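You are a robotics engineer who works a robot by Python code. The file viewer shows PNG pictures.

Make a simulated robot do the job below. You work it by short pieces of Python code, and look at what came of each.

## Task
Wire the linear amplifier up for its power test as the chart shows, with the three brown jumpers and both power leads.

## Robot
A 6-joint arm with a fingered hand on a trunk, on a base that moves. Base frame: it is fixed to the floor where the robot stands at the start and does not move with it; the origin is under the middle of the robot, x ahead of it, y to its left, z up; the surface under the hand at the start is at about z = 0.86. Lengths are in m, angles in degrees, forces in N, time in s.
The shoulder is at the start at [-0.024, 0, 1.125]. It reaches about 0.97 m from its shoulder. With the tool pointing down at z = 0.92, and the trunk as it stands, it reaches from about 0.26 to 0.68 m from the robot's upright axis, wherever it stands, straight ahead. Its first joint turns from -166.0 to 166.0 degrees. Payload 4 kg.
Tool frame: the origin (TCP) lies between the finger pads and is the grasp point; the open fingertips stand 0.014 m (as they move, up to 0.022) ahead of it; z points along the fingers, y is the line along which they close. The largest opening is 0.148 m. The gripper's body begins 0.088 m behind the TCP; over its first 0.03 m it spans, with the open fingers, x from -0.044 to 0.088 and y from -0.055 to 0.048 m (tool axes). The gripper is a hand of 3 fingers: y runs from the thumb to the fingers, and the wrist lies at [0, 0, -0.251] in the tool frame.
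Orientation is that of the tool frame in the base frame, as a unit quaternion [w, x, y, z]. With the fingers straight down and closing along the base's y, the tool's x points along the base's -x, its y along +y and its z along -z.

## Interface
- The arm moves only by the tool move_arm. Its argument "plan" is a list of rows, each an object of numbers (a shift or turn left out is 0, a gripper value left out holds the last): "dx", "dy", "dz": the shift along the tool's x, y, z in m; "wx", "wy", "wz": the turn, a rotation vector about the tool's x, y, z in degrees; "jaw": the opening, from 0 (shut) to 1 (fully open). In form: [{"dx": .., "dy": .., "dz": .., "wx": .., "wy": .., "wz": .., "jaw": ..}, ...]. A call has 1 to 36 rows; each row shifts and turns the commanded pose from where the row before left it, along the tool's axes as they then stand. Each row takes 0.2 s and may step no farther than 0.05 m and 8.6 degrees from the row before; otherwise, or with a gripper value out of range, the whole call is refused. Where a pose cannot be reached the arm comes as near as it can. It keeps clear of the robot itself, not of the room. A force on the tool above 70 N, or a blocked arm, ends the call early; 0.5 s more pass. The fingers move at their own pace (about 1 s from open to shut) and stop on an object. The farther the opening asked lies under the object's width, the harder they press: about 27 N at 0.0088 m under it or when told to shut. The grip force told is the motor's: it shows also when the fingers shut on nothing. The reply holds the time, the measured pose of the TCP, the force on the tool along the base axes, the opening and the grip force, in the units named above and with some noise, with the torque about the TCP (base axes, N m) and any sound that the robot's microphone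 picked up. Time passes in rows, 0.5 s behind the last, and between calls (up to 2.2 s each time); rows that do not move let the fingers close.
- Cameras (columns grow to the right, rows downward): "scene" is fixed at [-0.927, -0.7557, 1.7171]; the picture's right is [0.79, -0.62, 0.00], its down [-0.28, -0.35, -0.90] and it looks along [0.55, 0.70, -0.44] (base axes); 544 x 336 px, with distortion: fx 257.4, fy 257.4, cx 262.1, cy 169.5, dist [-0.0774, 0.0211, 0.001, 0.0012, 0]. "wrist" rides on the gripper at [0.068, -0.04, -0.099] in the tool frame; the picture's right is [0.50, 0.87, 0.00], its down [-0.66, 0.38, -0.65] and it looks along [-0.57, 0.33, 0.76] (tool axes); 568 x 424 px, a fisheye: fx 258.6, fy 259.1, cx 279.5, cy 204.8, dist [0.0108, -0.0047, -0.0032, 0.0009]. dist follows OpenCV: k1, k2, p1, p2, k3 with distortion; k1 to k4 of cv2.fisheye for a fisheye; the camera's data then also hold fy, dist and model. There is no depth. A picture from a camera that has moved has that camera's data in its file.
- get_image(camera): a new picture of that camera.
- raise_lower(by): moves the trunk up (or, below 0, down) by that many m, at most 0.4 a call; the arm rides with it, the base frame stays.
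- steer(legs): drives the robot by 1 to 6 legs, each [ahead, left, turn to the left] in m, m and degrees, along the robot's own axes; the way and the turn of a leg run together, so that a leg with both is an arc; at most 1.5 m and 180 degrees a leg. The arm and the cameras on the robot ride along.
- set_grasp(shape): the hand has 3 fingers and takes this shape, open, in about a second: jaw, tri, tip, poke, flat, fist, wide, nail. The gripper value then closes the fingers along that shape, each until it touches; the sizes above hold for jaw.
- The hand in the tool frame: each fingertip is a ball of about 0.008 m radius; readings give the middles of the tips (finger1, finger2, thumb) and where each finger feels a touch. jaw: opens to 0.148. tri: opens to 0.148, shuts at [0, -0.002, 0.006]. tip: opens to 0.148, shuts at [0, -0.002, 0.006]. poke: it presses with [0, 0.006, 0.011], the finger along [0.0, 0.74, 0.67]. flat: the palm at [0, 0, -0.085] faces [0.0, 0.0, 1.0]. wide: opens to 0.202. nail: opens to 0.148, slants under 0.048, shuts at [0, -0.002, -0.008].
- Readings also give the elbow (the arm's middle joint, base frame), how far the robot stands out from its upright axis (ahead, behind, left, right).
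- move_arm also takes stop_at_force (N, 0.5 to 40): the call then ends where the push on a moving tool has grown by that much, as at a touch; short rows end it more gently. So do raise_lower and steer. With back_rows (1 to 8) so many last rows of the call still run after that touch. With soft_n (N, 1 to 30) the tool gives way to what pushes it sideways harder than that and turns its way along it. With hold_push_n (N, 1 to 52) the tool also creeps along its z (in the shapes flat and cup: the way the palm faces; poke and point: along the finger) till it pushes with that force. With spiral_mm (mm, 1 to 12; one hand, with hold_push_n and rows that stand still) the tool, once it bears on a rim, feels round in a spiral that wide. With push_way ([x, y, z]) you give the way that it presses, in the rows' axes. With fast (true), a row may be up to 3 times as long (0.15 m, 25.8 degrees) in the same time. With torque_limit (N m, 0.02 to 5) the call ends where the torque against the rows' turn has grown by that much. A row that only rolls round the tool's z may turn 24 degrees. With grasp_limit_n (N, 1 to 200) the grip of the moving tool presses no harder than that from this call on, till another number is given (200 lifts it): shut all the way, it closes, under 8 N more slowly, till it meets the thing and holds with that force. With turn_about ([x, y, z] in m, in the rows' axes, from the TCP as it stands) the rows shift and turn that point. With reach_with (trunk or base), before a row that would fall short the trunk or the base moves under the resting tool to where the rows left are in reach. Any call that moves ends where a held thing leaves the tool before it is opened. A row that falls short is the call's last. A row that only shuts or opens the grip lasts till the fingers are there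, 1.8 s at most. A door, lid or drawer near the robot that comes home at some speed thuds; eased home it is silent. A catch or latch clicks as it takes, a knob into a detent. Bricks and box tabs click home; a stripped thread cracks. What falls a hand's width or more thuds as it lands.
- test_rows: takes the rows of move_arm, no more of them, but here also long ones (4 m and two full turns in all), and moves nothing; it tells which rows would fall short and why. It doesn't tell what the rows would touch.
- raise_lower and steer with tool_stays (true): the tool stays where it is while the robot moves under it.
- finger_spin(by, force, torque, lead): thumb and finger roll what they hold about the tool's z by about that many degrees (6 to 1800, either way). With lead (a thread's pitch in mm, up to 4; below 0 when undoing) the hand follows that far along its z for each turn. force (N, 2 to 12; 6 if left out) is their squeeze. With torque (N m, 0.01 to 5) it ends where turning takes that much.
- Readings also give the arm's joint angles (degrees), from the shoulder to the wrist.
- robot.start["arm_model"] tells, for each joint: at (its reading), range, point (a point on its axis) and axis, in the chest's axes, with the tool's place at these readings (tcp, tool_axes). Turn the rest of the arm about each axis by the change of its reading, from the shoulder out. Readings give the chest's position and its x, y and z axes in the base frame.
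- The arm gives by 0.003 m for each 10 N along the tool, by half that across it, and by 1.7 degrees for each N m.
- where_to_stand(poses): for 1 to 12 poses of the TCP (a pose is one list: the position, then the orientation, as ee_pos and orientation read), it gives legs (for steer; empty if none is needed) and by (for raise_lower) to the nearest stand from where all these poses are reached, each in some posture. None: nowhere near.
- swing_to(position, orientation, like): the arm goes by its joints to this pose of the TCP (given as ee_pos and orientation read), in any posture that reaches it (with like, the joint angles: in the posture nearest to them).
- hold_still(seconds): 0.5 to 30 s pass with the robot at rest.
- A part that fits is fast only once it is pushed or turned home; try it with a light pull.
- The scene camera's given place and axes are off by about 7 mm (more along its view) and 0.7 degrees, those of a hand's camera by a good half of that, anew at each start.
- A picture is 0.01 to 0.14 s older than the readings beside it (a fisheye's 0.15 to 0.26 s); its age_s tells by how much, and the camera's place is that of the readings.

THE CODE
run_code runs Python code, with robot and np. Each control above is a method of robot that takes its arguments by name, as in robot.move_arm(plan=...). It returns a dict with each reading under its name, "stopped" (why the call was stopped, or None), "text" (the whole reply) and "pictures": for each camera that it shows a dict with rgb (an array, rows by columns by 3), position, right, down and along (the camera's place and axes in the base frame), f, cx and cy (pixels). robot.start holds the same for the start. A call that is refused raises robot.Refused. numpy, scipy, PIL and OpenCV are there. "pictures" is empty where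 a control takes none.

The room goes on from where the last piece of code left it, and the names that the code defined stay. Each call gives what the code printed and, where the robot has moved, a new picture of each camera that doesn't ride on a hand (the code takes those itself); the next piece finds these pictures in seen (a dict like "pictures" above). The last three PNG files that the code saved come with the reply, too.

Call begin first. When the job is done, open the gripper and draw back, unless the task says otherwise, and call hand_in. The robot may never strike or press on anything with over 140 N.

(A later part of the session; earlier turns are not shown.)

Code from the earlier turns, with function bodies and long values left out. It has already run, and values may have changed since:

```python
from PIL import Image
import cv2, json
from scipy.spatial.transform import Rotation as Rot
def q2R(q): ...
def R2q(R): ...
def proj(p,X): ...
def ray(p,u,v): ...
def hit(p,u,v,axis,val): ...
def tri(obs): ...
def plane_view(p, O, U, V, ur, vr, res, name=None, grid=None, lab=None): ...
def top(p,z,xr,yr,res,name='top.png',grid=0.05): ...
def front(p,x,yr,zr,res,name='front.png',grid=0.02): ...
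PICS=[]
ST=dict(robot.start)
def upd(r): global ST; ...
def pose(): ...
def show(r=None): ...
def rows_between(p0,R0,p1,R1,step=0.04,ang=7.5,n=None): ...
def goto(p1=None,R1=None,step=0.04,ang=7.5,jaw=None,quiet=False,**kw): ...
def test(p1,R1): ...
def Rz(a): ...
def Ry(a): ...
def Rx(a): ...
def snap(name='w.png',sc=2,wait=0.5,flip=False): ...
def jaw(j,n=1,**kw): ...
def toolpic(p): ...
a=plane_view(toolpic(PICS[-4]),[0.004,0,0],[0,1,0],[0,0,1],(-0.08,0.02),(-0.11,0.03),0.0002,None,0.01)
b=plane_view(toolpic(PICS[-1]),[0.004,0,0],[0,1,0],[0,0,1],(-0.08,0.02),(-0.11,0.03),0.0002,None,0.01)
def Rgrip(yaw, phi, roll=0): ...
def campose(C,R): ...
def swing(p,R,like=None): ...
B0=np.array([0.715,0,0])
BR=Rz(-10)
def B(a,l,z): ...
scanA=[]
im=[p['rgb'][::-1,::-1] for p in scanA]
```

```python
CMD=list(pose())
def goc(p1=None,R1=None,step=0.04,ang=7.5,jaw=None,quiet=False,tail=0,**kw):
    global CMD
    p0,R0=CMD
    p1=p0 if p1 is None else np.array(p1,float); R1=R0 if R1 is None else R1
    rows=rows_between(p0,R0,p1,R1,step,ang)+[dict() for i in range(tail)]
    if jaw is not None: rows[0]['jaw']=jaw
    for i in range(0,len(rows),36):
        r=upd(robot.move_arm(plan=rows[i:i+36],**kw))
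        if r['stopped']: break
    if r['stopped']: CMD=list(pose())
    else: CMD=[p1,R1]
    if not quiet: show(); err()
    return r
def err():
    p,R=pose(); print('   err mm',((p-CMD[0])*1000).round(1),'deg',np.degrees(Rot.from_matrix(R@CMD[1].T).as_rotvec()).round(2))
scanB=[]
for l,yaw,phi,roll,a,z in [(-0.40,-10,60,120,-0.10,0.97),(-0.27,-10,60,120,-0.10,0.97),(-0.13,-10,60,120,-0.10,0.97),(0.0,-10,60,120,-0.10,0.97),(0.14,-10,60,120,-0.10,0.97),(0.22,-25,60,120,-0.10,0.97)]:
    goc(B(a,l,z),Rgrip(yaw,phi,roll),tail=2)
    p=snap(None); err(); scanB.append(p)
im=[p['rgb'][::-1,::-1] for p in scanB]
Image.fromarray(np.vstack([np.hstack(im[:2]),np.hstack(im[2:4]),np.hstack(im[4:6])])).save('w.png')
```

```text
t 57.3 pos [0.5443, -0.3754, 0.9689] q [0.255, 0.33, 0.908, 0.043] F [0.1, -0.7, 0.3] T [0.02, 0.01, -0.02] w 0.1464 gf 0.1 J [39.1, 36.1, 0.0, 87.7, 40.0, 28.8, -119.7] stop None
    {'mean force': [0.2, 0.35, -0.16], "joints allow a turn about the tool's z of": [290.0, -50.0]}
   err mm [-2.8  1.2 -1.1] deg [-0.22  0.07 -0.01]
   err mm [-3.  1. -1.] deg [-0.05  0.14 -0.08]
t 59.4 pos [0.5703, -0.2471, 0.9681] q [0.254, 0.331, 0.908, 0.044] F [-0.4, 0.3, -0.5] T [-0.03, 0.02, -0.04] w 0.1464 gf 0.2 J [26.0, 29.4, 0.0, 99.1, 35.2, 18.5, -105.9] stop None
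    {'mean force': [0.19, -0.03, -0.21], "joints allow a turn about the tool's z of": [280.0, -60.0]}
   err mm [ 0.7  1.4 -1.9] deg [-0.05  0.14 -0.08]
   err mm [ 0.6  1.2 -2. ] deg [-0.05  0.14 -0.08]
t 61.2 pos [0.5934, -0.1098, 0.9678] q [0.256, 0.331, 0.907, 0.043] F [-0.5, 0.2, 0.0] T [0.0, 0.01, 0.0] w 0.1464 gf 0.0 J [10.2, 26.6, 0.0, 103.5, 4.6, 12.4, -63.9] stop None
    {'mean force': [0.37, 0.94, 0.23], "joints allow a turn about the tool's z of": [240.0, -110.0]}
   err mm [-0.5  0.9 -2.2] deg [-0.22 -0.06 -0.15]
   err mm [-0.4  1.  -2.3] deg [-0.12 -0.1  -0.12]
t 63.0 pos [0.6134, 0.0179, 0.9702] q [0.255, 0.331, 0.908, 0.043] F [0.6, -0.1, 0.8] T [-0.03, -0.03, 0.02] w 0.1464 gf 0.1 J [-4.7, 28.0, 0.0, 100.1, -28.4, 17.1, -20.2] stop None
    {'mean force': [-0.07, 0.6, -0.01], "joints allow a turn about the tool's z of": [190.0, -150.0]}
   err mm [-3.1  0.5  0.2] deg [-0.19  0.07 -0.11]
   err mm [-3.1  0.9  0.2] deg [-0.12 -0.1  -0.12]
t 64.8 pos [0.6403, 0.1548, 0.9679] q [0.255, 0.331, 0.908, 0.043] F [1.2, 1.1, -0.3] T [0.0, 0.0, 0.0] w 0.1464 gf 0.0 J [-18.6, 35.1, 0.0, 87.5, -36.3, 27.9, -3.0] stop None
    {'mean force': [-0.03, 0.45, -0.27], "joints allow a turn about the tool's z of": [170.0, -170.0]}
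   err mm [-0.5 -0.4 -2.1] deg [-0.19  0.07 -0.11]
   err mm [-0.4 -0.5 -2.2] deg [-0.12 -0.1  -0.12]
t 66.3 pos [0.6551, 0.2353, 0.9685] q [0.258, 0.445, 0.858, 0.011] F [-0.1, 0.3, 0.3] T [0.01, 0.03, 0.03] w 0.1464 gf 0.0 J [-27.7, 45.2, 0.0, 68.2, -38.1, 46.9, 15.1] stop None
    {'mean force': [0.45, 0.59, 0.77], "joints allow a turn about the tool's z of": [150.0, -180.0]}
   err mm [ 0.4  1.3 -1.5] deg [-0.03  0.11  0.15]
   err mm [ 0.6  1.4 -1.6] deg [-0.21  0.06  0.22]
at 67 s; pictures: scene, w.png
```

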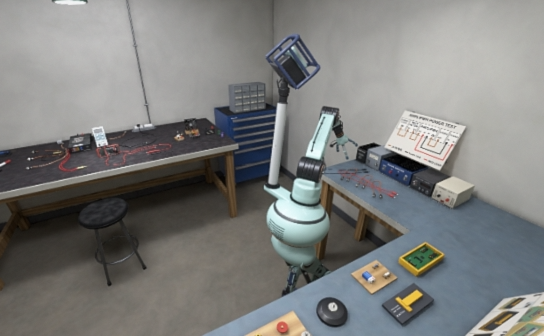

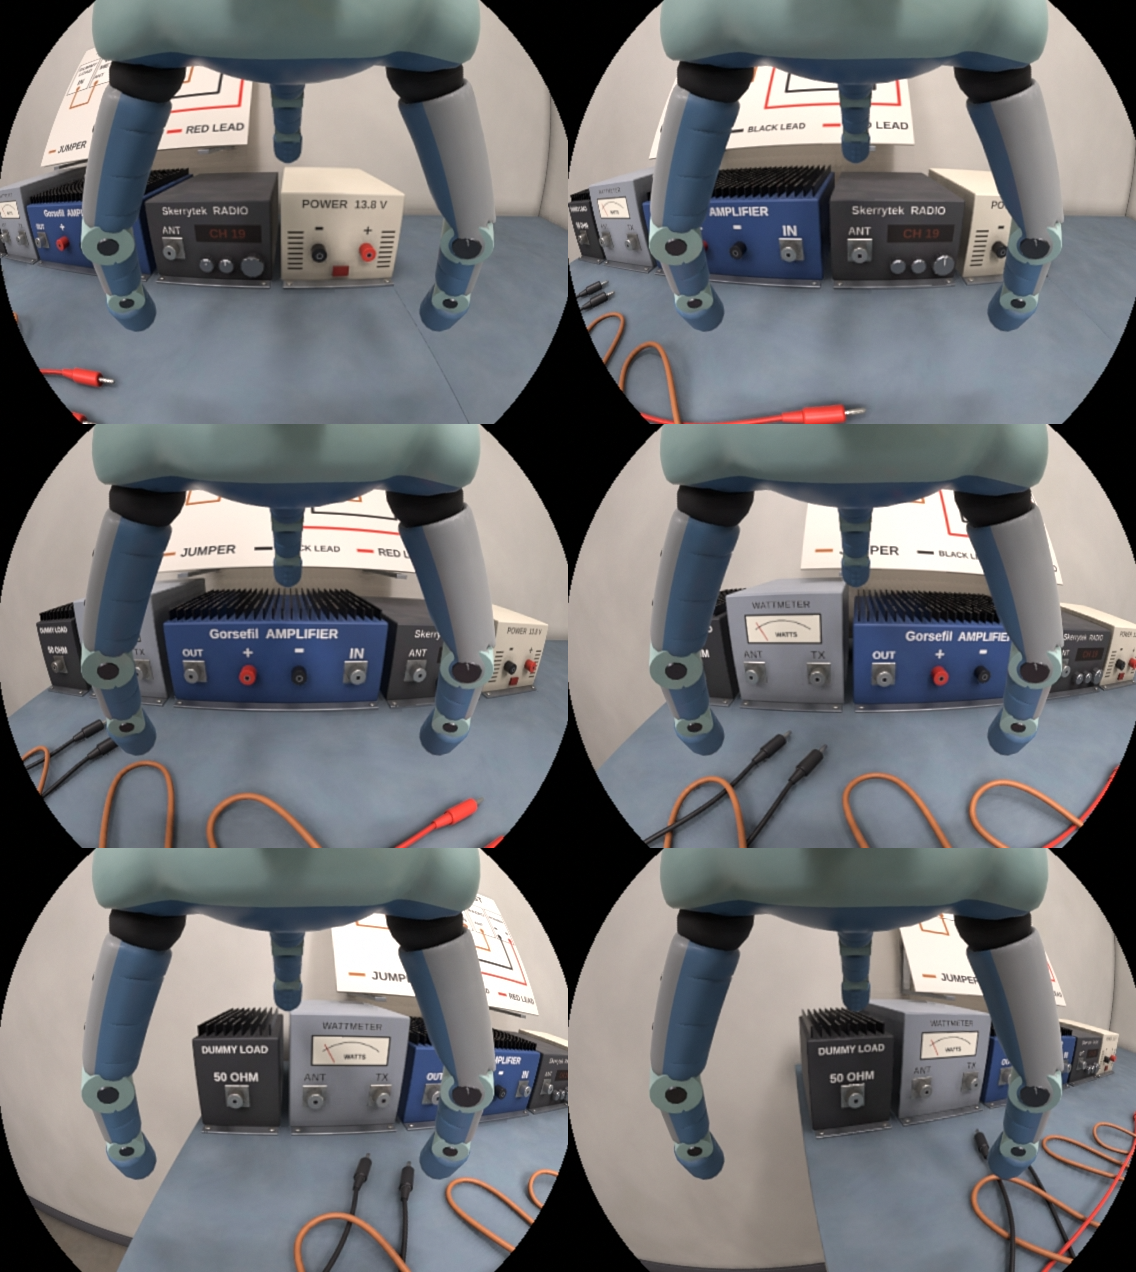

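```python
goc(B(-0.14,0.10,1.02),Rgrip(-10,55,120),quiet=True)
scanC=[]
goc(B(-0.14,0.05,1.02),Rgrip(-10,45,60),quiet=True)
scanC.append(snap(None))
goc(B(-0.12,0.10,1.0),Rgrip(-10,35,0),quiet=True); show()
scanC.append(snap(None))
for l in (-0.03,-0.16,-0.30,-0.42):
    goc(B(-0.09,l,0.98),Rgrip(-10,35,0),quiet=True); show()
    scanC.append(snap(None))
im=[p['rgb'] for p in scanC]
Image.fromarray(np.vstack([np.hstack(im[:2]),np.hstack(im[2:4]),np.hstack(im[4:6])])).save('w.png')
```

```text
t 73.1 pos [0.6137, 0.1203, 0.9981] q [0.297, -0.569, 0.68, -0.354] F [-0.6, 0.3, -0.5] T [0.03, 0.02, 0.03] w 0.1464 gf 0.0 J [-20.2, 27.6, 0.0, 112.5, -124.3, 31.9, -35.2] stop None
    {"joints allow a turn about the tool's z of": [200.0, -130.0]}
t 74.8 pos [0.622, -0.0125, 0.9778] q [0.297, -0.57, 0.68, -0.353] F [-0.4, -0.1, -0.9] T [-0.01, 0.0, -0.02] w 0.1464 gf 0.1 J [-3.0, 28.0, 0.0, 116.4, -156.7, 28.3, -13.4] stop None
    {"joints allow a turn about the tool's z of": [180.0, -160.0]}
t 76.0 pos [0.6115, -0.0527, 0.9756] q [0.292, -0.568, 0.682, -0.356] F [-0.6, -0.4, 0.7] T [0.0, 0.02, 0.0] w 0.1464 gf 0.1 J [1.9, 27.1, 0.0, 118.3, -164.7, 28.3, -8.6] stop None
    {'out of reach, approached as far as the arm can': 'row 2 (row 2: joint 4 at its end (1 is at the shoulder); short by 0.024 m and 1.0 degrees)', "joints allow a turn about the tool's z of": [180.0, -160.0]}
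t 77.1 pos [0.6098, -0.0645, 0.9775] q [0.285, -0.564, 0.685, -0.363] F [-1.0, -1.0, -0.4] T [0.02, 0.03, 0.01] w 0.1464 gf 0.0 J [2.6, 26.9, 0.0, 118.5, -163.5, 28.6, -10.0] stop None
    {'out of reach, approached as far as the arm can': 'row 1 (row 1: joint 4 at its end (1 is at the shoulder); short by 0.026 m and 1.0 degrees)', "joints allow a turn about the tool's z of": [180.0, -160.0]}
t 78.2 pos [0.6098, -0.0731, 0.9779] q [0.28, -0.563, 0.686, -0.366] F [-0.2, 0.4, 0.7] T [0.0, 0.0, 0.03] w 0.1464 gf 0.1 J [3.4, 26.8, 0.0, 118.4, -163.4, 28.2, -10.5] stop None
    {'out of reach, approached as far as the arm can': 'row 1 (row 1: joint 4 at its end (1 is at the shoulder); short by 0.021 m and 1.0 degrees)', "joints allow a turn about the tool's z of": [180.0, -160.0]}
at 79 s; pictures: scene, w.png
```

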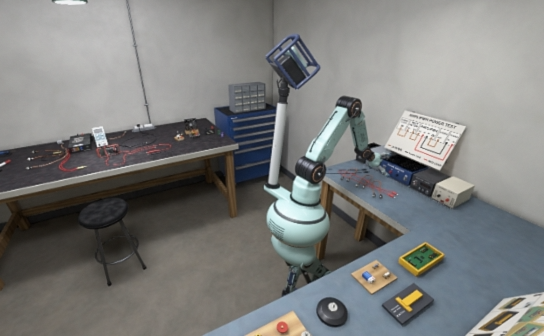

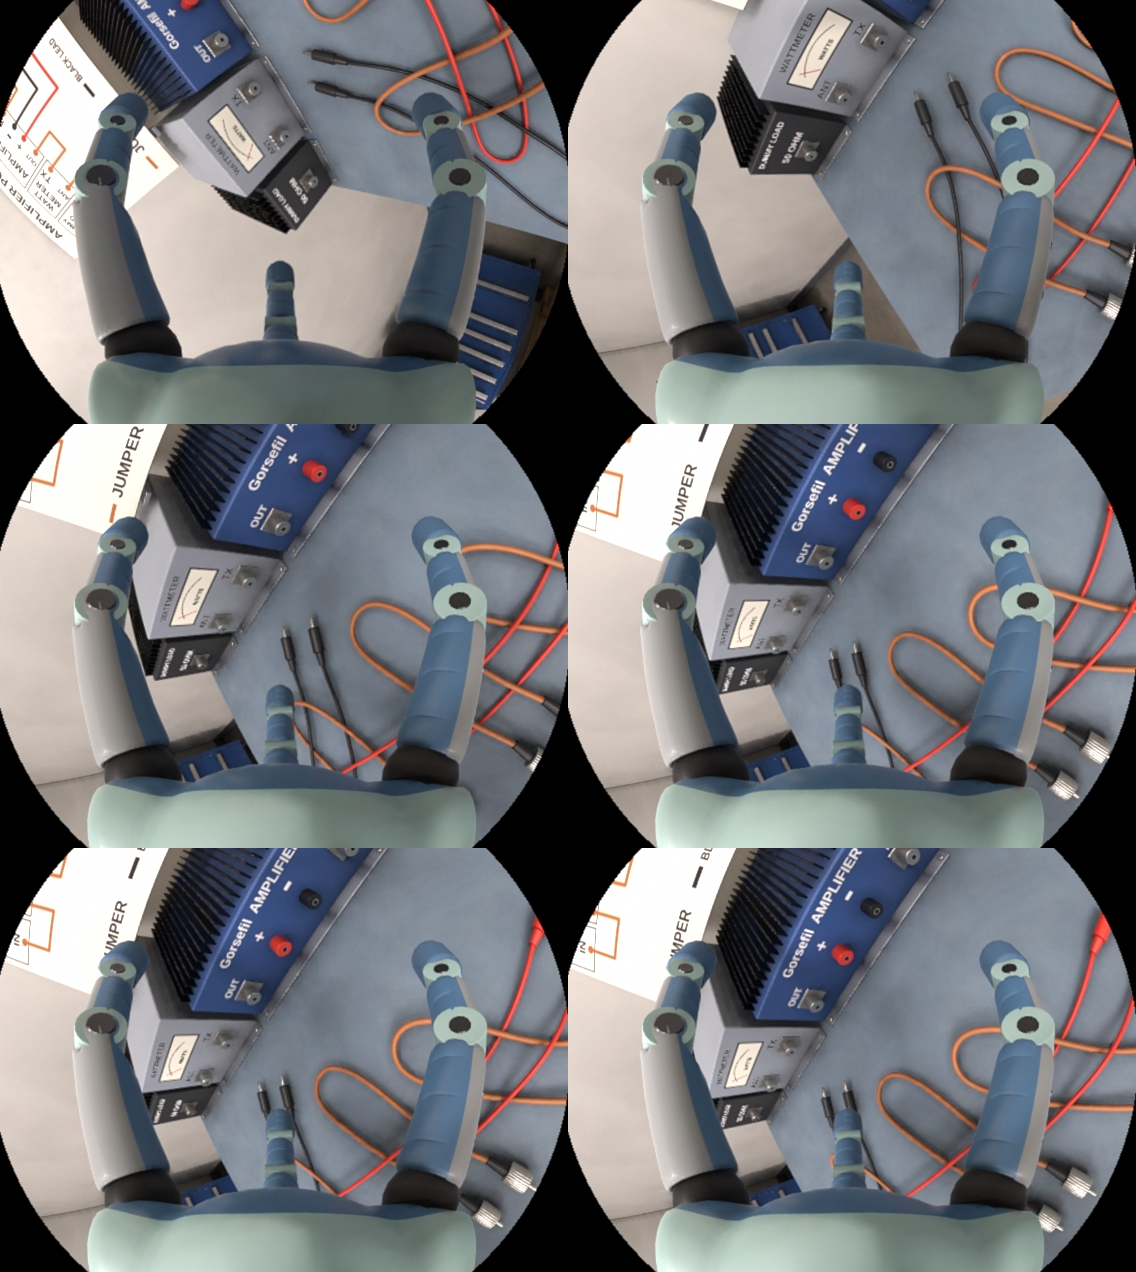

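```python
from scipy.optimize import least_squares
AM=robot.start['arm_model']
def chest(st=None):
    st=st or ST
    return np.array(st['chest position']),np.array(st['chest axes']).T
def fk(J,ch=None,pts=False):
    cp,cR=ch or chest()
    T=np.eye(4);P=[]
    for i in range(7):
        ax=np.array(AM['axis'][i],float);pt=np.array(AM['point'][i])
        P.append(cp+cR@(T[:3,:3]@pt+T[:3,3]))
        if np.linalg.norm(ax)<0.5: continue
        R=Rot.from_rotvec(ax/np.linalg.norm(ax)*np.radians(J[i]-AM['at'][i])).as_matrix()
        A=np.eye(4);A[:3,:3]=R;A[:3,3]=pt-R@pt;T=T@A
    p=cp+cR@(T[:3,:3]@np.array(AM['tcp'])+T[:3,3]);R=cR@T[:3,:3]@np.array(AM['tool_axes']).T
    return (p,R,P) if pts else (p,R)
print(fk(ST['joint angles']),pose())
IDX=[0,1,3,4,5,6]
def ik(p,R,J0,ch=None):
    J=np.array(J0,float)
    def f(x):
        J[IDX]=x;pp,RR=fk(J,ch)
        return np.r_[(pp-p)*10,Rot.from_matrix(RR@R.T).as_rotvec()]
    s=least_squares(f,J[IDX].copy(),x_scale=30,method='lm');J[IDX]=s.x
    return J.copy(),np.linalg.norm(s.fun)
RNG=np.array(AM['range'])
def wrap(a): return (a+180)%360-180
def iks(p,R,ch=None):
    p=np.array(p,float);out=[]
    for j5,j6,j7 in [(0,40,0),(0,-40,0),(90,60,0),(-90,60,0),(0,90,120),(0,90,-120)]:
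        J,e=ik(p,R,[-np.degrees(np.arctan2(p[1],p[0])),25,0,100,j5,j6,j7],ch)
        if e<1e-3:
            J=wrap(J)
            for K in (J,np.r_[J[:4],wrap(J[4]+180),-J[5],wrap(J[6]+180)]):
                if K[3]>0 and not any(np.abs(K-o).max()<3 for o in out): out.append(K)
    return [(K.round(0),round(float(np.min(np.minimum(K-RNG[:,0],RNG[:,1]-K)[IDX])),0)) for K in out]
for roll in (0,-120):
  for l in (0.16,-0.1,-0.42):
    print(roll,l,iks(B(-0.03,l,0.91),Rgrip(-10,35,roll)))
  print('pick back',roll,iks([0.43,0.06,0.875],Rgrip(190,38,roll)))
```

```text
(array([ 0.6082, -0.0719,  0.9783]), array([[-0.2107, -0.5689,  0.7949],
       [-0.9772,  0.1001, -0.1874],
       [ 0.0271, -0.8162, -0.577 ]])) (array([ 0.6098, -0.0729,  0.9778]), array([[-0.2092, -0.5675,  0.7963],
       [-0.9775,  0.0981, -0.1869],
       [ 0.028 , -0.8175, -0.5753]]))
0 0.16 [(array([ -20.,   49.,    0.,   87., -118.,   29.,  -43.]), 46.0), (array([-20.,  49.,   0.,  87.,  62., -29., 137.]), 35.0)]
0 -0.1 [(array([   7.,   41.,    0.,  105., -175.,   28.,   -2.]), -11.0), (array([  7.,  41.,   0., 105.,   5., -28., 178.]), -6.0)]
0 -0.42 [(array([ 40.,  50.,   0.,  86., 117.,  31.,  45.]), 47.0), (array([  40.,   50.,    0.,   86.,  -63.,  -31., -135.]), 37.0)]
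pick back 0 [(array([ -8.,  62.,   0.,  59.,  -2., 103.,  -1.]), 12.0), (array([  -8.,   62.,    0.,   59.,  178., -103.,  179.]), -14.0)]
-120 0.16 [(array([-20.,  49.,   0.,  87.,  62., -29.,  17.]), 60.0), (array([ -20.,   49.,    0.,   87., -118.,   29., -163.]), 9.0)]
-120 -0.1 [(array([  7.,  41.,   0., 105.,   5., -28.,  58.]), 42.0), (array([   7.,   41.,    0.,  105., -175.,   28., -122.]), -11.0)]
-120 -0.42 [(array([ 40.,  50.,   0.,  86., 117.,  31., -75.]), 47.0), (array([ 40.,  50.,   0.,  86., -63., -31., 105.]), 61.0)]
pick back -120 [(array([  -8.,   62.,    0.,   59.,   -2.,  103., -121.]), 12.0), (array([  -8.,   62.,    0.,   59.,  178., -103.,   59.]), -14.0)]
at 79 s; pictures: none, as the robot has not moved
```

```python
def fl(p,u,v): return (p,567-u,423-v)
print(tri([fl(scanB[2],247,252),fl(scanB[3],372,252),(scanC[2],318,48)]))
print(tri([fl(scanB[0],368,253),fl(scanA[4],281,201),fl(scanB[2],532,241)]))
print(tri([fl(scanB[4],236,252),fl(scanB[5],285,251),fl(scanA[0],211,228)]))
```

```text
(array([ 0.7194, -0.0908,  0.8955]), [[-2.3, 1.9], [0.9, 0.0], [1.2, 2.5]])
(array([ 0.6437, -0.4775,  0.8981]), [[-0.7, -0.1], [0.8, 0.3], [-0.1, -0.3]])
(array([0.7689, 0.1884, 0.8935]), [[0.4, 0.4], [0.3, -1.3], [-0.4, 1.0]])
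at 79 s; pictures: none, as the robot has not moved
```

```python
yaw0=-10.6
BR=Rz(yaw0); B0=np.array([0.7194,-0.0908,0])+BR@np.array([0.012,0,0])
NA=BR[:,0];NL=BR[:,1];NZ=np.array([0,0,1.])
def toB(X): return (np.asarray(X)-B0)@BR
def panel(p,lr,zr,res,a=0,name=None,grid=None):
    return plane_view(p,B0+a*NA,NL,NZ,(max(lr),min(lr)),(max(zr),min(zr)),res,name,grid)
ims=[np.array(panel(p,(-0.46,0.34),(0.85,0.98),0.0006,grid=0.05)) for p in [scanB[0],scanB[1],scanB[2],scanB[3],scanB[4],scanC[1],scanC[3]]]
Image.fromarray(np.vstack(ims)).save('f.png')
```

```text
at 79 s; pictures: f.png
```

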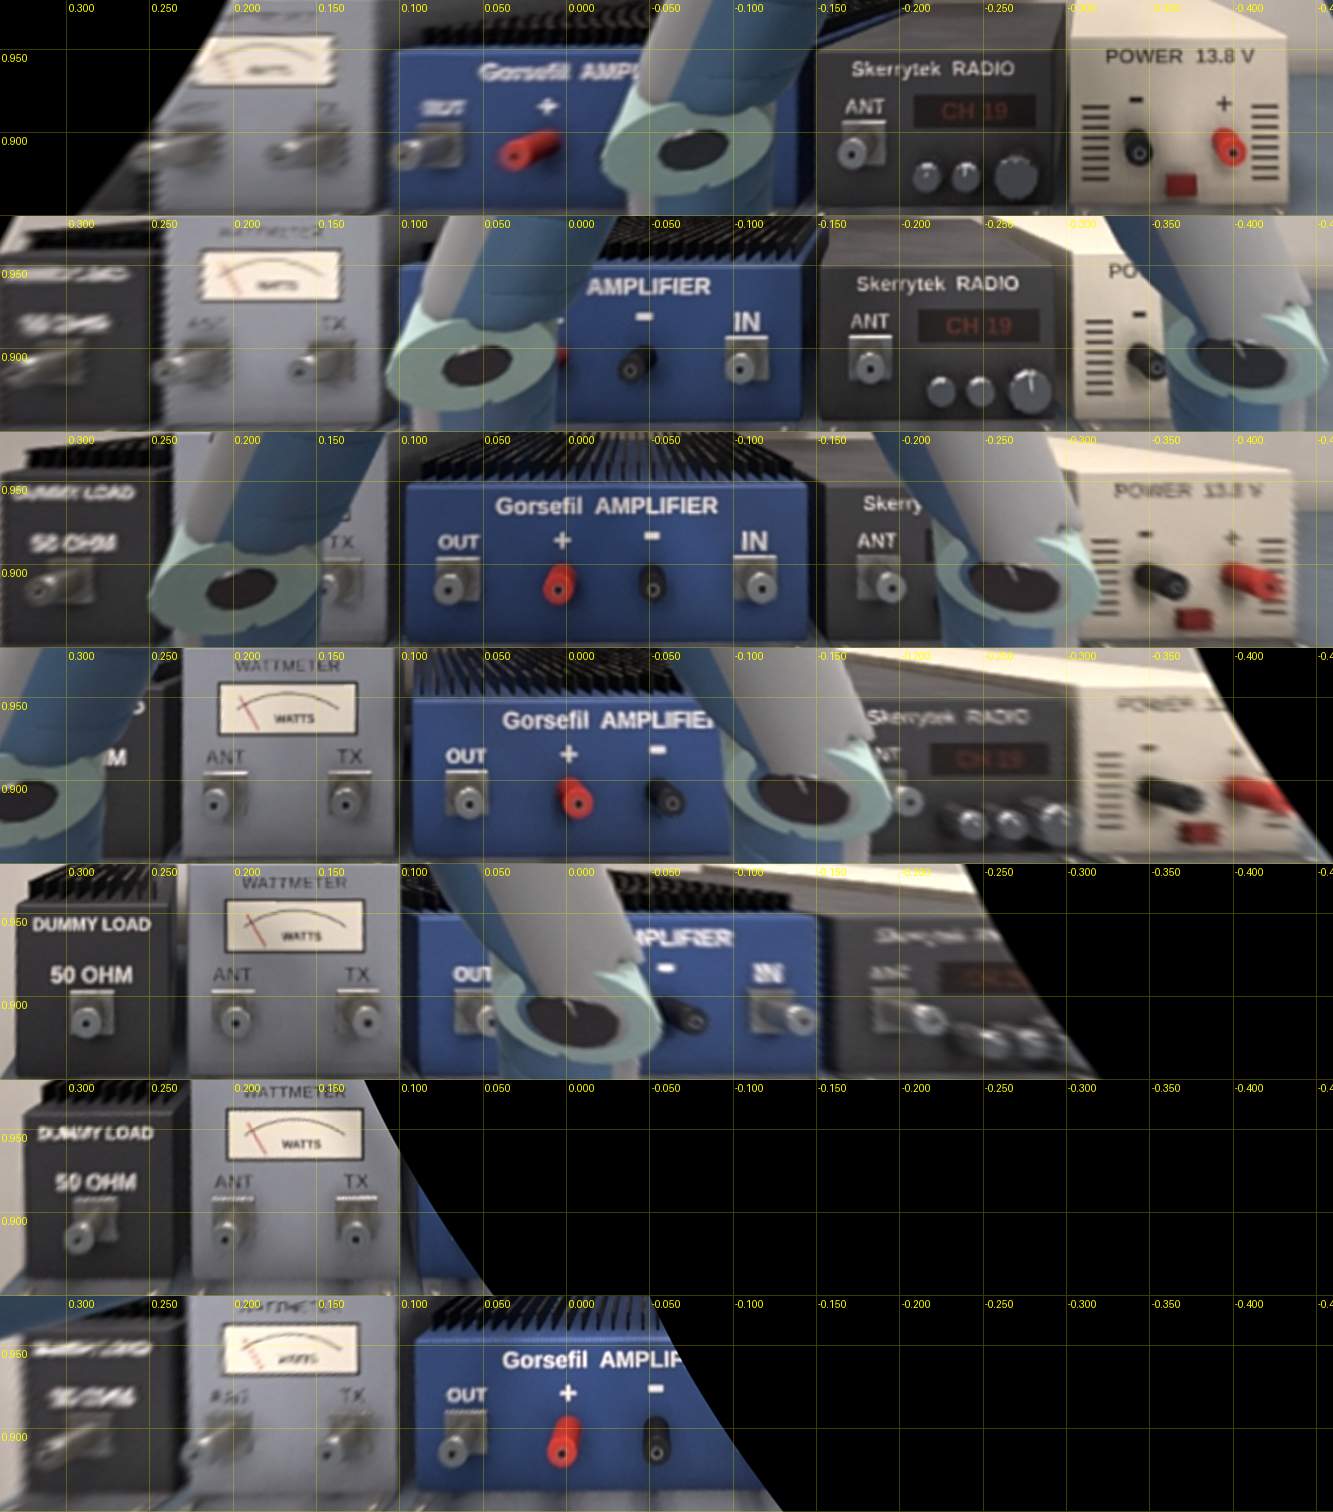

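```python
def short(r): return [k for k in r if 'out of reach' in k]
def goc(p1=None,R1=None,step=0.04,ang=7.5,jaw=None,quiet=False,tail=0,**kw):
    global CMD
    p0,R0=CMD
    p1=p0 if p1 is None else np.array(p1,float); R1=R0 if R1 is None else R1
    rows=rows_between(p0,R0,p1,R1,step,ang)+[dict() for i in range(tail)]
    if jaw is not None: rows[0]['jaw']=jaw
    for i in range(0,len(rows),36):
        r=upd(robot.move_arm(plan=rows[i:i+36],**kw))
        if r['stopped'] or short(r): break
    if r['stopped'] or short(r): CMD=list(pose())
    else: CMD=[p1,R1]
    if not quiet or r['stopped'] or short(r): show(); err()
    if short(r): raise RuntimeError('short')
    return r
def swing(p,R,like=None):
    global CMD
    kw={} if like is None else dict(like=[float(v) for v in like])
    r=upd(robot.swing_to(position=[float(v) for v in p],orientation=R2q(R),**kw)); CMD=[np.array(p,float),R]; show(); err(); return r
CMD=list(pose())
goc(CMD[0]+[-0.03,0.05,0.06],quiet=True)
goc(CMD[0]+[-0.05,0.0,0.06])
R=Rgrip(-10,35,-120); print(iks([0.55,-0.05,1.10],R))
```

```text
t 80.5 pos [0.5272, -0.0206, 1.1017] q [0.28, -0.563, 0.686, -0.367] F [-0.2, 0.1, 0.3] T [0.02, 0.0, 0.0] w 0.1464 gf 0.0 J [-4.5, 2.5, 0.0, 130.0, -132.2, 20.1, -38.0] stop None
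    {"joints allow a turn about the tool's z of": [210.0, -130.0]}
   err mm [-2.6  2.3  3.9] deg [-0.08 -0.06 -0.03]
[(array([  2.,   5.,   0., 127.,  23., -16.,  42.]), 20.0), (array([   2.,    5.,    0.,  127., -157.,   16., -138.]), 7.0)]
at 80 s; pictures: scene
```

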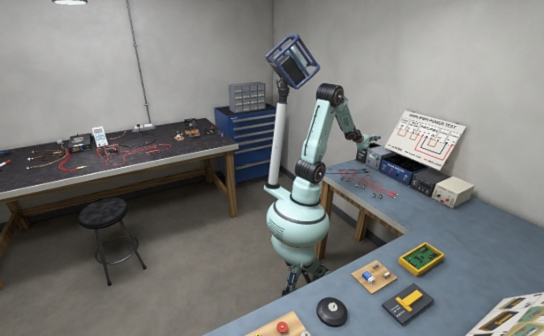

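```python
swing([0.55,-0.05,1.10],Rgrip(-10,35,-120),[2,5,0,127,23,-16,42])
scanD=[]
for l in (0.22,0.08,-0.06,-0.20,-0.34):
    goc(B(-0.10,l,0.97),Rgrip(yaw0,30,-120),quiet=True); show()
    scanD.append(snap(None))
im=[p['rgb'] for p in scanD]
Image.fromarray(np.vstack([np.hstack(im[:2]),np.hstack(im[2:4]),np.hstack([im[4],im[4]*0])])).save('w.png')
```

```text
t 84.1 pos [0.5516, -0.0493, 1.1002] q [0.158, 0.874, 0.155, 0.432] F [0.3, 0.1, -0.7] T [0.04, 0.0, -0.03] w 0.1464 gf 0.1 J [2.3, 5.1, 0.0, 126.7, 24.2, -15.2, 41.1] stop None
   err mm [1.6 0.7 0.2] deg [-0.08  0.23  0.05]
t 86.0 pos [0.673, 0.1436, 0.9702] q [0.176, 0.853, 0.143, 0.469] F [0.0, -0.4, 0.3] T [-0.02, 0.02, -0.03] w 0.1464 gf 0.1 J [-20.9, 38.5, 0.0, 100.5, 53.8, -36.3, 26.7] stop None
    {"joints allow a turn about the tool's z of": [140.0, -200.0]}
t 87.7 pos [0.6477, 0.0065, 0.9708] q [0.174, 0.853, 0.146, 0.469] F [-0.3, -0.2, 0.1] T [0.01, 0.03, 0.01] w 0.1464 gf 0.1 J [-5.5, 32.7, 0.0, 112.9, 25.3, -35.0, 46.3] stop None
    {"joints allow a turn about the tool's z of": [120.0, -220.0]}
t 89.4 pos [0.6245, -0.1337, 0.9713] q [0.174, 0.853, 0.146, 0.469] F [0.0, 1.0, 0.7] T [0.01, 0.0, 0.03] w 0.1464 gf 0.1 J [12.3, 31.4, 0.0, 116.1, -4.0, -35.1, 63.8] stop None
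    {"joints allow a turn about the tool's z of": [110.0, -230.0]}
t 91.1 pos [0.5957, -0.2704, 0.9718] q [0.174, 0.853, 0.146, 0.469] F [-1.0, -0.2, -0.6] T [0.01, -0.01, -0.03] w 0.1464 gf 0.0 J [29.6, 34.0, 0.0, 111.7, -31.8, -36.3, 80.2] stop None
    {"joints allow a turn about the tool's z of": [90.0, -250.0]}
t 92.7 pos [0.5692, -0.407, 0.9725] q [0.173, 0.854, 0.147, 0.469] F [0.8, -0.7, -0.2] T [-0.02, -0.01, -0.02] w 0.1464 gf 0.1 J [43.9, 40.8, 0.0, 98.1, -58.0, -37.7, 98.6] stop None
    {"joints allow a turn about the tool's z of": [70.0, -270.0]}
at 93 s; pictures: scene, w.png
```

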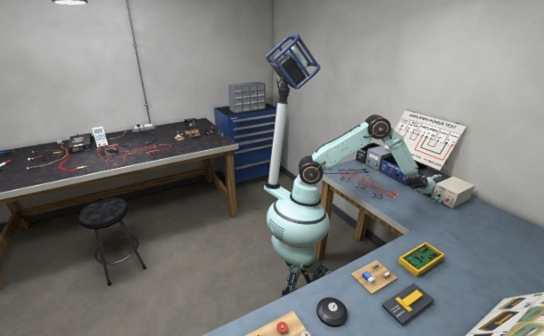

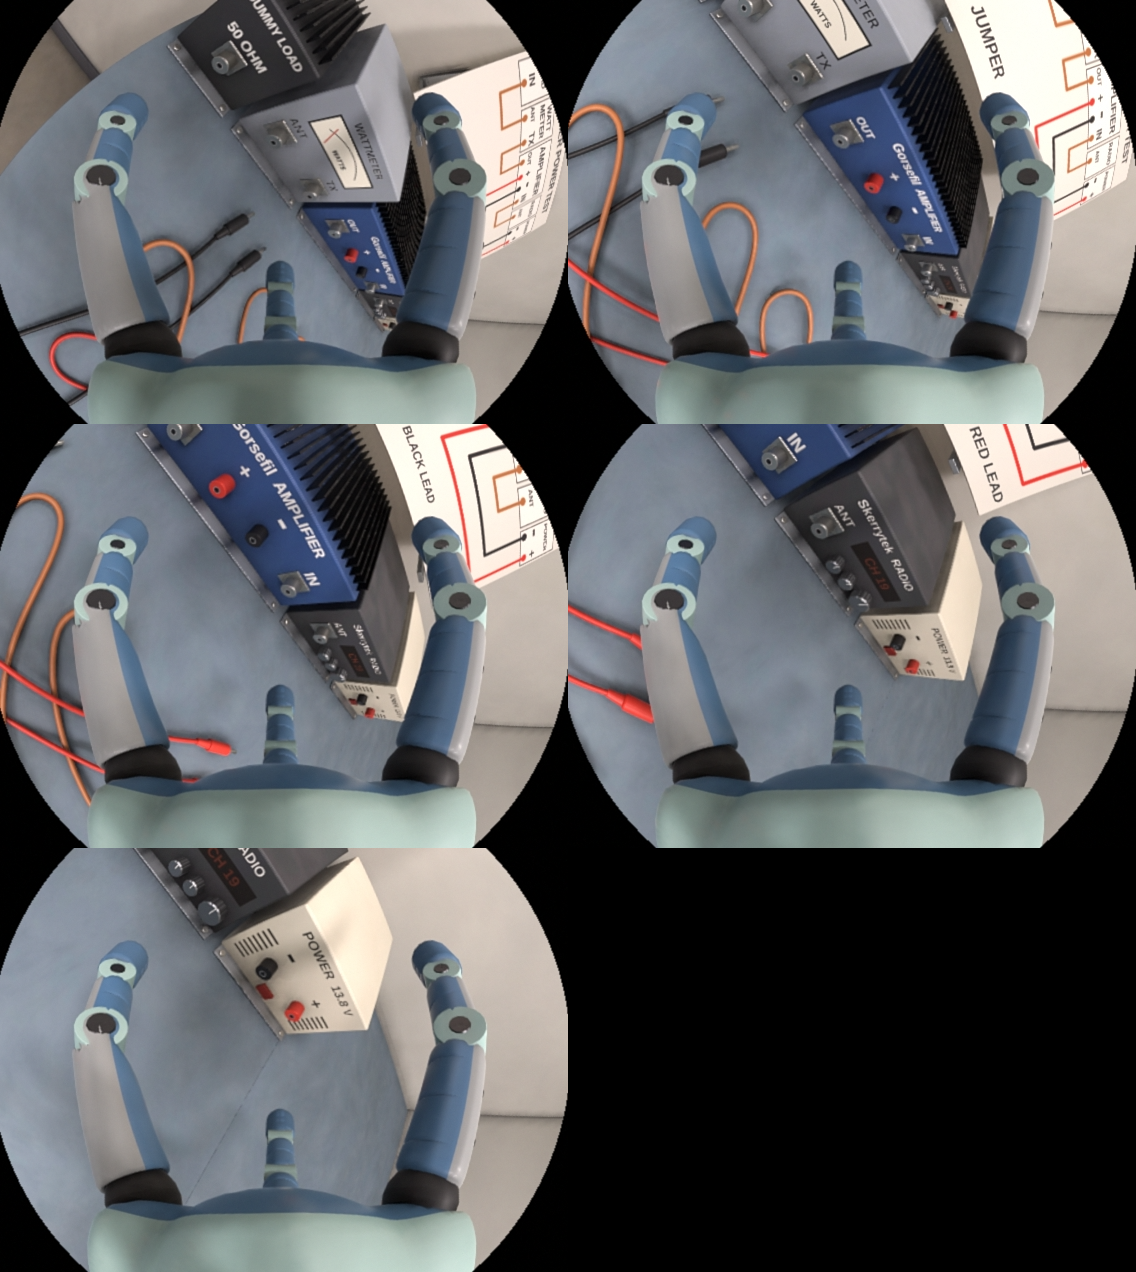

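```python
goc([0.55,-0.30,1.08],quiet=True)
R=Rgrip(-10,90,120)
print(iks([0.46,-0.15,1.06],R))
swing([0.46,-0.15,1.06],R,iks([0.46,-0.15,1.06],R)[0][0])
scanE=[]
for pp,R in [([0.46,-0.20,0.94],Rgrip(-10,105,120)),([0.42,-0.14,0.94],Rgrip(-10,105,120)),([0.44,0.03,0.94],Rgrip(-10,105,120)),([0.60,0.08,0.94],Rgrip(-10,100,120)),([0.47,0.0,1.0],Rgrip(-10,100,120)),([0.50,0.12,1.0],Rgrip(-10,100,120))]:
    goc(pp,R,quiet=True); show()
    scanE.append(snap(None))
im=[p['rgb'][::-1,::-1] for p in scanE]
Image.fromarray(np.vstack([np.hstack(im[:2]),np.hstack(im[2:4]),np.hstack(im[4:6])])).save('w.png')
```

```text
[(array([ 18.,  17.,   0.,  96.,   3.,  60., -69.]), 51.0), (array([  18.,   17.,    0.,   96., -177.,  -60.,  111.]), -13.0)]
t 97.9 pos [0.4598, -0.1481, 1.0607] q [-0.001, 0.343, 0.94, 0.001] F [0.0, 0.7, 0.6] T [-0.01, -0.01, 0.0] w 0.1464 gf 0.1 J [18.3, 17.1, 0.0, 95.7, 2.9, 60.1, -69.5] stop None
   err mm [-0.2  1.9  0.7] deg [ 0.15  0.07 -0.09]
t 99.1 pos [0.4601, -0.2012, 0.9383] q [-0.131, 0.341, 0.931, -0.023] F [0.4, 0.5, 0.6] T [-0.04, 0.0, 0.0] w 0.1464 gf 0.0 J [21.5, 38.2, 0.0, 82.5, -0.3, 67.3, -71.4] stop None
    {"joints allow a turn about the tool's z of": [240.0, -100.0]}
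t 100.4 pos [0.4214, -0.1419, 0.9412] q [-0.128, 0.341, 0.931, -0.024] F [0.1, 0.8, -1.1] T [-0.01, -0.05, -0.04] w 0.1464 gf 0.0 J [17.0, 30.4, 0.0, 96.9, 0.2, 60.4, -67.2] stop None
    {"joints allow a turn about the tool's z of": [240.0, -100.0]}
t 102.4 pos [0.4419, 0.0287, 0.9395] q [-0.13, 0.34, 0.931, -0.024] F [0.2, -0.3, 0.0] T [0.03, 0.03, -0.01] w 0.1464 gf 0.1 J [-2.1, 30.2, 0.0, 97.0, 3.1, 60.1, -49.7] stop None
    {"joints allow a turn about the tool's z of": [220.0, -120.0]}
t 104.4 pos [0.601, 0.0788, 0.9403] q [-0.085, 0.341, 0.936, -0.015] F [0.1, 0.1, 0.5] T [0.0, 0.02, -0.04] w 0.1464 gf 0.0 J [-6.3, 51.3, 0.0, 54.2, 1.9, 76.6, -44.3] stop None
    {"joints allow a turn about the tool's z of": [210.0, -120.0]}
t 106.3 pos [0.4709, 0.0002, 1.0037] q [-0.084, 0.34, 0.936, -0.014] F [-0.5, 0.0, 0.3] T [0.03, -0.01, -0.03] w 0.1464 gf 0.0 J [0.9, 24.9, 0.0, 93.1, 1.9, 64.0, -51.8] stop None
    {"joints allow a turn about the tool's z of": [220.0, -120.0]}
t 108.0 pos [0.4989, 0.1199, 1.0029] q [-0.085, 0.341, 0.936, -0.015] F [-0.1, 0.8, -0.4] T [0.0, 0.0, 0.01] w 0.1464 gf 0.1 J [-11.7, 31.0, 0.0, 82.7, 2.1, 68.1, -39.2] stop None
    {"joints allow a turn about the tool's z of": [210.0, -130.0]}
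at 108 s; pictures: scene, w.png
```

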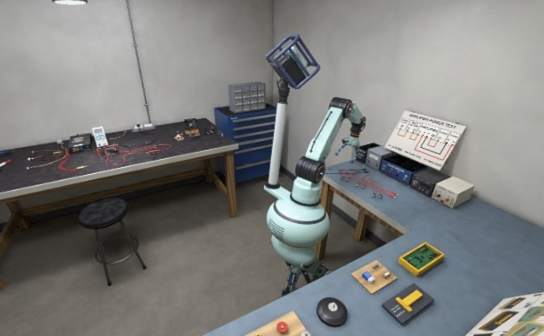

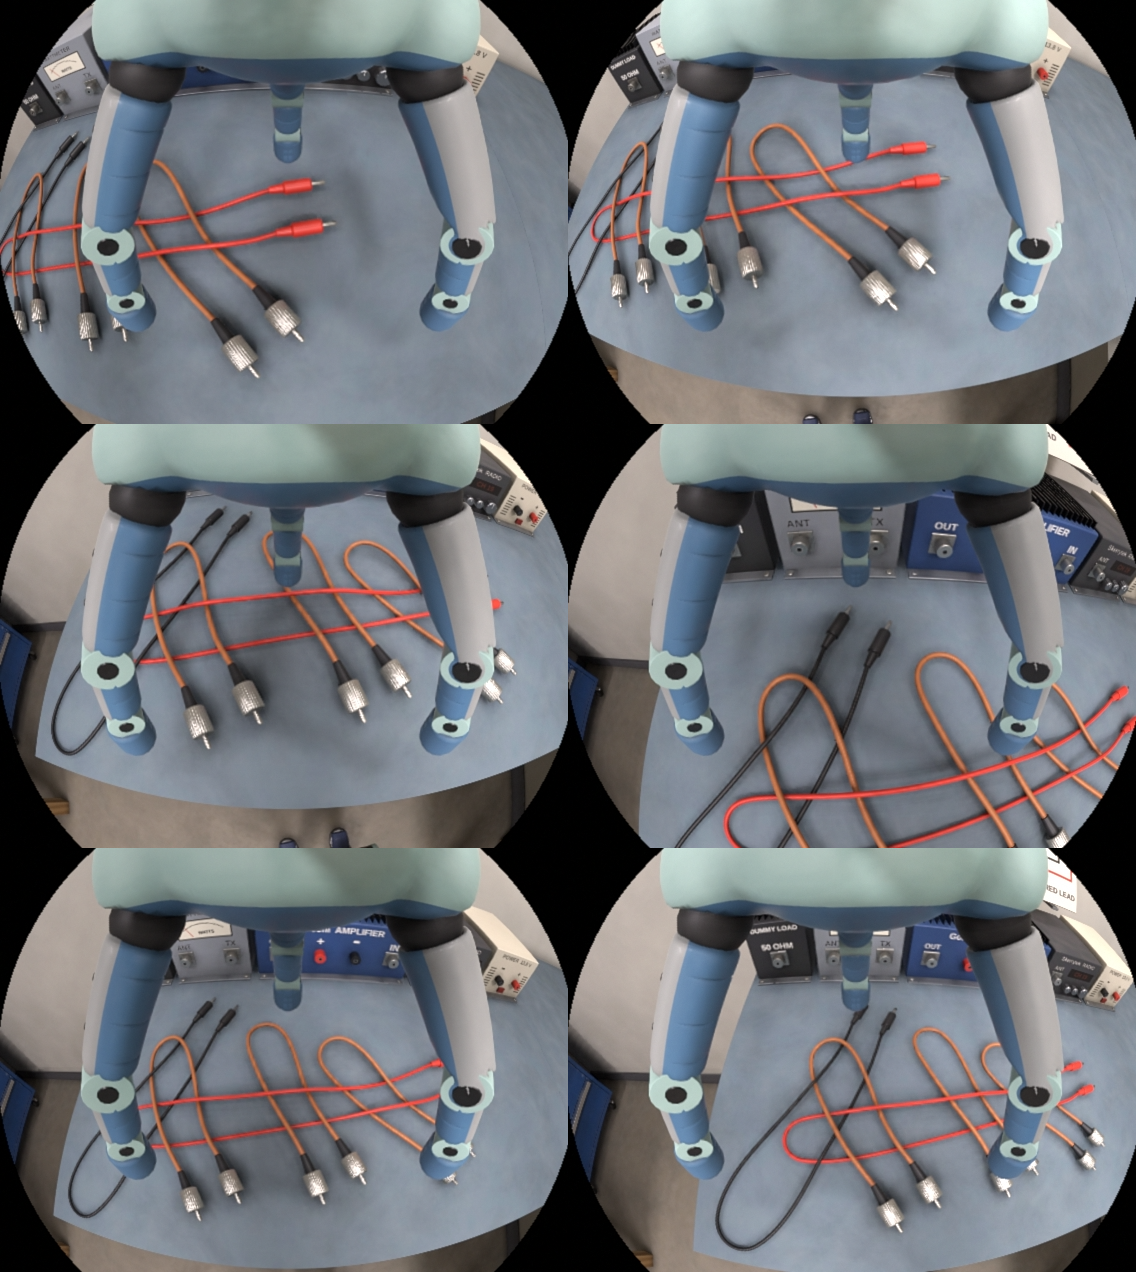

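```python
views=scanA+scanB+scanC[:4]+scanD+scanE[3:]
feats=[('DL',0.285,0.943,0.036,0.008,scanB[4]),('50',0.285,0.912,0.026,0.007,scanB[4]),('mL',0.195,0.942,0.014,0.02,scanB[4]),('mR',0.131,0.942,0.014,0.02,scanB[4]),
('ANT',0.200,0.913,0.014,0.007,scanB[4]),('TX',0.130,0.914,0.011,0.007,scanB[3]),('OUT',0.064,0.914,0.015,0.007,scanB[2]),('+',0.002,0.915,0.010,0.008,scanB[2]),('-',-0.052,0.917,0.010,0.008,scanB[2]),
('IN',-0.113,0.915,0.012,0.008,scanB[2]),('Gor',0.017,0.935,0.027,0.008,scanB[2]),('AMP',-0.055,0.935,0.036,0.008,scanB[2]),('rANT',-0.182,0.917,0.014,0.007,scanB[1]),('Sk',-0.203,0.939,0.03,0.008,scanB[1]),('RAD',-0.254,0.939,0.02,0.008,scanB[1]),
('POW',-0.347,0.946,0.024,0.008,scanB[0]),('13',-0.395,0.946,0.02,0.008,scanB[0]),('p-',-0.342,0.919,0.009,0.007,scanB[0]),('p+',-0.394,0.918,0.009,0.008,scanB[0])]
def gray(I): return cv2.GaussianBlur(np.array(I.convert('L')).astype(np.float32),(0,0),1.5)
def match(T,S):
    c=cv2.matchTemplate(S,T,cv2.TM_CCOEFF_NORMED);_,mx,_,(j,i)=cv2.minMaxLoc(c)
    if i in(0,c.shape[0]-1) or j in (0,c.shape[1]-1): return None
    dj=0.5*(c[i,j-1]-c[i,j+1])/(c[i,j-1]-2*c[i,j]+c[i,j+1]);di=0.5*(c[i-1,j]-c[i+1,j])/(c[i-1,j]-2*c[i,j]+c[i+1,j])
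    return j+dj,i+di,mx
res=0.0004;M=0.012
obs=[]
for fi,(nm,l,z,hl,hz,ref) in enumerate(feats):
    T=gray(panel(ref,(l-hl,l+hl),(z-hz,z+hz),res));n=0
    for vi,p in enumerate(views):
        X=B(0,l,z);uv=proj(p,X);d=X-p['position']
        if not(12<uv[0]<556 and 12<uv[1]<412) or np.hypot(uv[0]-279.5,uv[1]-204.8)>270 or d@NA/np.linalg.norm(d)<0.5 or np.linalg.norm(d)>0.36: continue
        S=gray(panel(p,(l-hl-M,l+hl+M),(z-hz-M,z+hz+M),res))
        m=match(T,S)
        if m and m[2]>0.85:
            X=B(0,l+M-m[0]*res,z+M-m[1]*res);obs.append((fi,vi,*proj(p,X)));n+=1
    print(nm,n,end='; ')
C0=np.array([0.068,-0.04,-0.099])
cs=np.array([toolpic(p)['position'] for p in views]);print(cs.mean(0),cs.std(0))
RC0=np.mean([np.stack([toolpic(p)[k] for k in('right','down','along')],1) for p in views],0);RC0=Rot.from_matrix(RC0).as_matrix();print(RC0)
CN=cs.mean(0)
def fix(p,m,e=None):
    # given camera pose -> corrected by mount error m (camera axes)
    R=np.stack([p['right'],p['down'],p['along']],1);q=dict(p)
    pos=p['position']+R@m[:3];R=R@Rot.from_rotvec(m[3:6]).as_matrix()
    if e is not None: pos=pos+e[:3];R=Rot.from_rotvec(e[3:]).as_matrix()@R
    q['position']=pos;q['right'],q['down'],q['along']=R.T
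    return q
O=np.array(obs);nf=len(feats);nv=len(views)
def resid(x,raw=False):
    m=x[:6];P=x[6:6+3*nf].reshape(-1,3);E=x[6+3*nf:].reshape(-1,6);r=[]
    for vi in range(nv):
        o=O[O[:,1]==vi]
        if len(o): r.append((proj(fix(views[vi],m,E[vi]),P[o[:,0].astype(int)])-o[:,2:]).ravel())
    r=np.concatenate(r)
    if raw: return r
    return np.r_[r/0.3,(E[:,:3]/0.0005).ravel(),(E[:,3:]/0.0015).ravel(),m[:3]/0.004,m[3:]/0.008]
x0=np.r_[np.zeros(6),np.array([B(0,f[1],f[2]) for f in feats]).ravel(),np.zeros(6*nv)]
s=least_squares(resid,x0,loss='soft_l1',x_scale=0.001,max_nfev=60)
print('mount',s.x[:3]*1000,np.degrees(s.x[3:6]),'rms',np.sqrt(np.mean(resid(s.x,True)**2)))
cov=np.linalg.inv(s.jac.T@s.jac);print('sd',np.sqrt(np.diag(cov))[:3]*1000,np.degrees(np.sqrt(np.diag(cov))[3:6]))
P=s.x[6:6+3*nf].reshape(-1,3);E=s.x[6+3*nf:].reshape(-1,6)
for f,X in zip(feats,P): print(f[0],toB(X))
print(np.c_[E[:,:3]*1000,np.degrees(E[:,3:])].round(2))
```

```text
DL 4; 50 5; mL 11; mR 10; ANT 3; TX 11; OUT 11; + 9; - 7; IN 7; Gor 8; AMP 5; rANT 6; Sk 4; RAD 4; POW 5; 13 3; p- 5; p+ 3; [ 0.0687 -0.0387 -0.0996] [0.0014 0.0013 0.0007]
[[ 0.5002 -0.6554 -0.5659]
 [ 0.8659  0.3791  0.3263]
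 [ 0.0007 -0.6533  0.7571]]
mount [-0.1421  3.4627 -1.3038] [-0.3966 -0.001   0.0098] rms 0.06110705394807085
sd [0.3329 0.6015 0.6345] [0.1073 0.069  0.0555]
DL [-0.0088  0.2823  0.9517]
50 [-0.0087  0.2824  0.9221]
mL [-0.0081  0.1961  0.9503]
mR [-0.0076  0.1347  0.9504]
ANT [-0.0082  0.201   0.9228]
TX [-0.0074  0.1294  0.9225]
OUT [-0.007   0.0613  0.9234]
+ [-0.0065  0.0014  0.9242]
- [-0.0061 -0.0509  0.9259]
IN [-0.0058 -0.1107  0.924 ]
Gor [-0.0068  0.0157  0.9437]
AMP [-0.0061 -0.0541  0.9434]
rANT [-0.0051 -0.1823  0.9235]
Sk [-0.0049 -0.2029  0.945 ]
RAD [-0.0048 -0.2531  0.945 ]
POW [-0.0042 -0.3467  0.9524]
13 [-0.0038 -0.394   0.9523]
p- [-0.004  -0.3419  0.9258]
p+ [-0.0035 -0.3931  0.9246]
[[-0.08 -0.67  0.5  -0.04 -0.05 -0.09]
 [-0.17 -0.04 -0.03  0.02  0.01 -0.03]
 [ 0.19  0.06 -0.08 -0.01  0.    0.  ]
 [ 0.18 -0.58  0.13 -0.03 -0.03 -0.06]
 [ 0.25  0.58 -0.12  0.04  0.    0.06]
 [-0.21 -0.1  -0.18 -0.01  0.03 -0.01]
 [-0.29 -0.08 -0.57  0.01  0.08 -0.03]
 [ 0.27  0.36  0.56 -0.   -0.07  0.04]
 [-0.08  0.54 -0.06  0.02  0.01  0.04]
 [ 1.25 -0.18  0.16 -0.03 -0.04  0.01]
 [-0.14  0.01  0.02 -0.    0.   -0.02]
 [-0.3   0.27 -0.33  0.02  0.07  0.04]
 [ 0.09  0.05  0.36 -0.02 -0.04  0.03]
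 [ 0.32 -0.46  0.03 -0.03 -0.02 -0.06]
 [-0.38  0.12  0.06  0.02  0.01  0.03]
 [-0.3   0.53 -0.47  0.04  0.05  0.  ]
 [ 1.34  0.07  0.29 -0.01 -0.07  0.04]
 [-0.26 -0.14 -0.31 -0.02  0.04 -0.01]
 [-0.09  0.09 -0.21  0.01  0.02  0.  ]
 [ 0.11 -0.25  0.42 -0.03 -0.04 -0.01]
 [-0.18 -0.18 -0.09 -0.01  0.02 -0.03]
 [ 0.    0.    0.    0.    0.    0.  ]
 [ 0.    0.    0.    0.    0.    0.  ]]
at 108 s; pictures: none, as the robot has not moved
```

```python
MNT=s.x[:6].copy()
for p in views:
    print(((p['position']-(p['tcp']+p['R']@C0))*1000).round(1), ((toolpic(p)['position']-C0)*1000).round(1), p['tcp'])
```

```text
[1.7 2.8 0.9] [ 1.9  2.8 -0.4] [0.5961 0.1915 0.9677]
[1.2 2.5 1. ] [ 1.8  2.2 -0.7] [0.5734 0.056  0.9705]
[ 0.3  1.3 -1. ] [1.3 0.4 1. ] [ 0.5453 -0.0927  0.9728]
[-0.3  3.6  1.6] [ 3.1  1.5 -1.8] [ 0.5197 -0.2423  0.9675]
[-1.1  1.5  0.6] [ 1.6 -0.3 -1. ] [ 0.4965 -0.3884  0.9712]
[1.2 2.4 1.9] [-0.1  3.  -1.3] [ 0.5441 -0.3756  0.969 ]
[0.4 2.9 1.7] [ 0.8  2.9 -1.6] [ 0.5702 -0.2473  0.968 ]
[ 0.1  1.6 -0.5] [1.2 1.2 0.3] [ 0.5935 -0.1097  0.9677]
[1.5 1.8 0.8] [-0.2  2.5 -0.2] [0.6134 0.0183 0.9702]
[-0.8  2.3  0.1] [ 1.9  1.4 -0.7] [0.6404 0.1547 0.9678]
[0.8 2.5 0.4] [ 1.4  2.2 -0.5] [0.6553 0.2354 0.9684]
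[0.4 2.  1. ] [-1.6  1.4 -0.6] [0.5846 0.0745 1.0167]
[-0.2  2.6 -0.7] [-2.5  1.  -0.1] [0.6133 0.1202 0.998 ]
[-0.5  1.4 -0.7] [-1.3  1.  -0.2] [ 0.6219 -0.0123  0.9777]
[0.7 0.1 1.2] [-0.2 -1.4 -0.2] [ 0.6115 -0.0528  0.9757]
[1.4 0.  0.9] [1.4 0.5 0.8] [0.6727 0.1434 0.97  ]
[-1.  -0.4  0.8] [-0.   0.6 -1.2] [0.6476 0.0065 0.9708]
[-0.4  0.1  2.1] [ 1.5  0.8 -1.4] [ 0.6248 -0.1333  0.971 ]
[-0.2  1.3  1.9] [ 1.9 -0.4 -1.3] [ 0.5956 -0.2702  0.9719]
[0.3 1.8 1. ] [ 1.6 -1.2 -0.5] [ 0.5693 -0.4067  0.9724]
[1.9 2.2 0.2] [ 0.1  2.9 -0.5] [0.6011 0.0787 0.9399]
[1.  2.5 1.6] [ 1.1  2.4 -1.7] [ 0.4709 -0.0006  1.003 ]
[3.3 1.9 0.5] [-1.2  3.5 -1. ] [0.4988 0.1194 1.0029]
at 108 s; pictures: none, as the robot has not moved
```

```python
def fromtcp(p):
    q=dict(p);q['position']=p['tcp']+p['R']@C0;q['right'],q['down'],q['along']=(p['R']@RC0).T;return q
vsave=views;views=[fromtcp(p) for p in vsave]
s2=least_squares(resid,s.x,loss='soft_l1',x_scale=0.001,max_nfev=60)
print('cost',s.cost,s2.cost);print('mount',s2.x[:3]*1000,np.degrees(s2.x[3:6]))
E2=s2.x[6+3*nf:].reshape(-1,6);print(E[:21].std(0)*1000,E2[:21].std(0)*1000)
print((s2.x[6:6+3*nf].reshape(-1,3)-P).mean(0)*1000)
views=vsave
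V=[fix(p,MNT,E[i]) for i,p in enumerate(views)]
A=np.c_[P[:,1],np.ones(nf)];c=np.linalg.lstsq(A,P[:,0],rcond=None)[0];print(c,(A@c-P[:,0])*1000)
yaw0=-np.degrees(np.arctan(c[0]));print(yaw0)
BR=Rz(yaw0);NA=BR[:,0];NL=BR[:,1];B0=np.array([c[0]*P[7,1]+c[1],P[7,1],0]);print(B0)
for f,X in zip(feats,P): print(f[0],toB(X),end=' ')
ims=[np.array(panel(V[i],(-0.43,0.32),(0.87,0.93),0.0005,a=-0.014,grid=0.02)) for i in [5,6,7,8,9,15,16,17,18,19]]
Image.fromarray(np.vstack(ims)).save('f.png')
```

```text
cost 22.60984339671465 25.17671447315286
mount [ 0.7161  3.8911 -1.2496] [-0.3448 -0.017   0.046 ]
[0.4476 0.3319 0.2982 0.4071 0.7206 0.6594] [0.2392 0.3628 0.4955 0.3878 0.9678 0.6017]
[-0.2398 -1.6448 -0.6625]
[0.1794 0.7412] [ 0.1155  0.0134  0.0622  0.0022  0.0853 -0.106  -0.061  -0.0801 -0.1143  0.0565  0.1055 -0.1012 -0.1304 -0.2011  0.0727  0.2553  0.1949 -0.0537 -0.1158]
-10.171268041539044
[ 0.725  -0.0905  0.    ]
DL [-0.0001  0.281   0.9517] 50 [-0.      0.2811  0.9221] mL [-0.0001  0.1948  0.9503] mR [-0.      0.1333  0.9504] ANT [-0.0001  0.1997  0.9228] TX [0.0001 0.1281 0.9225] OUT [0.0001 0.0599 0.9234] + [0.0001 0.     0.9242] - [ 0.0001 -0.0523  0.9259] IN [-0.0001 -0.1121  0.924 ] Gor [-0.0001  0.0144  0.9437] AMP [ 0.0001 -0.0555  0.9434] rANT [ 0.0001 -0.1837  0.9235] Sk [ 0.0002 -0.2043  0.945 ] RAD [-0.0001 -0.2544  0.945 ] POW [-0.0003 -0.3481  0.9524] 13 [-0.0002 -0.3954  0.9523] p- [ 0.0001 -0.3432  0.9258] p+ [ 0.0001 -0.3945  0.9246]
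at 108 s; pictures: f.png
```

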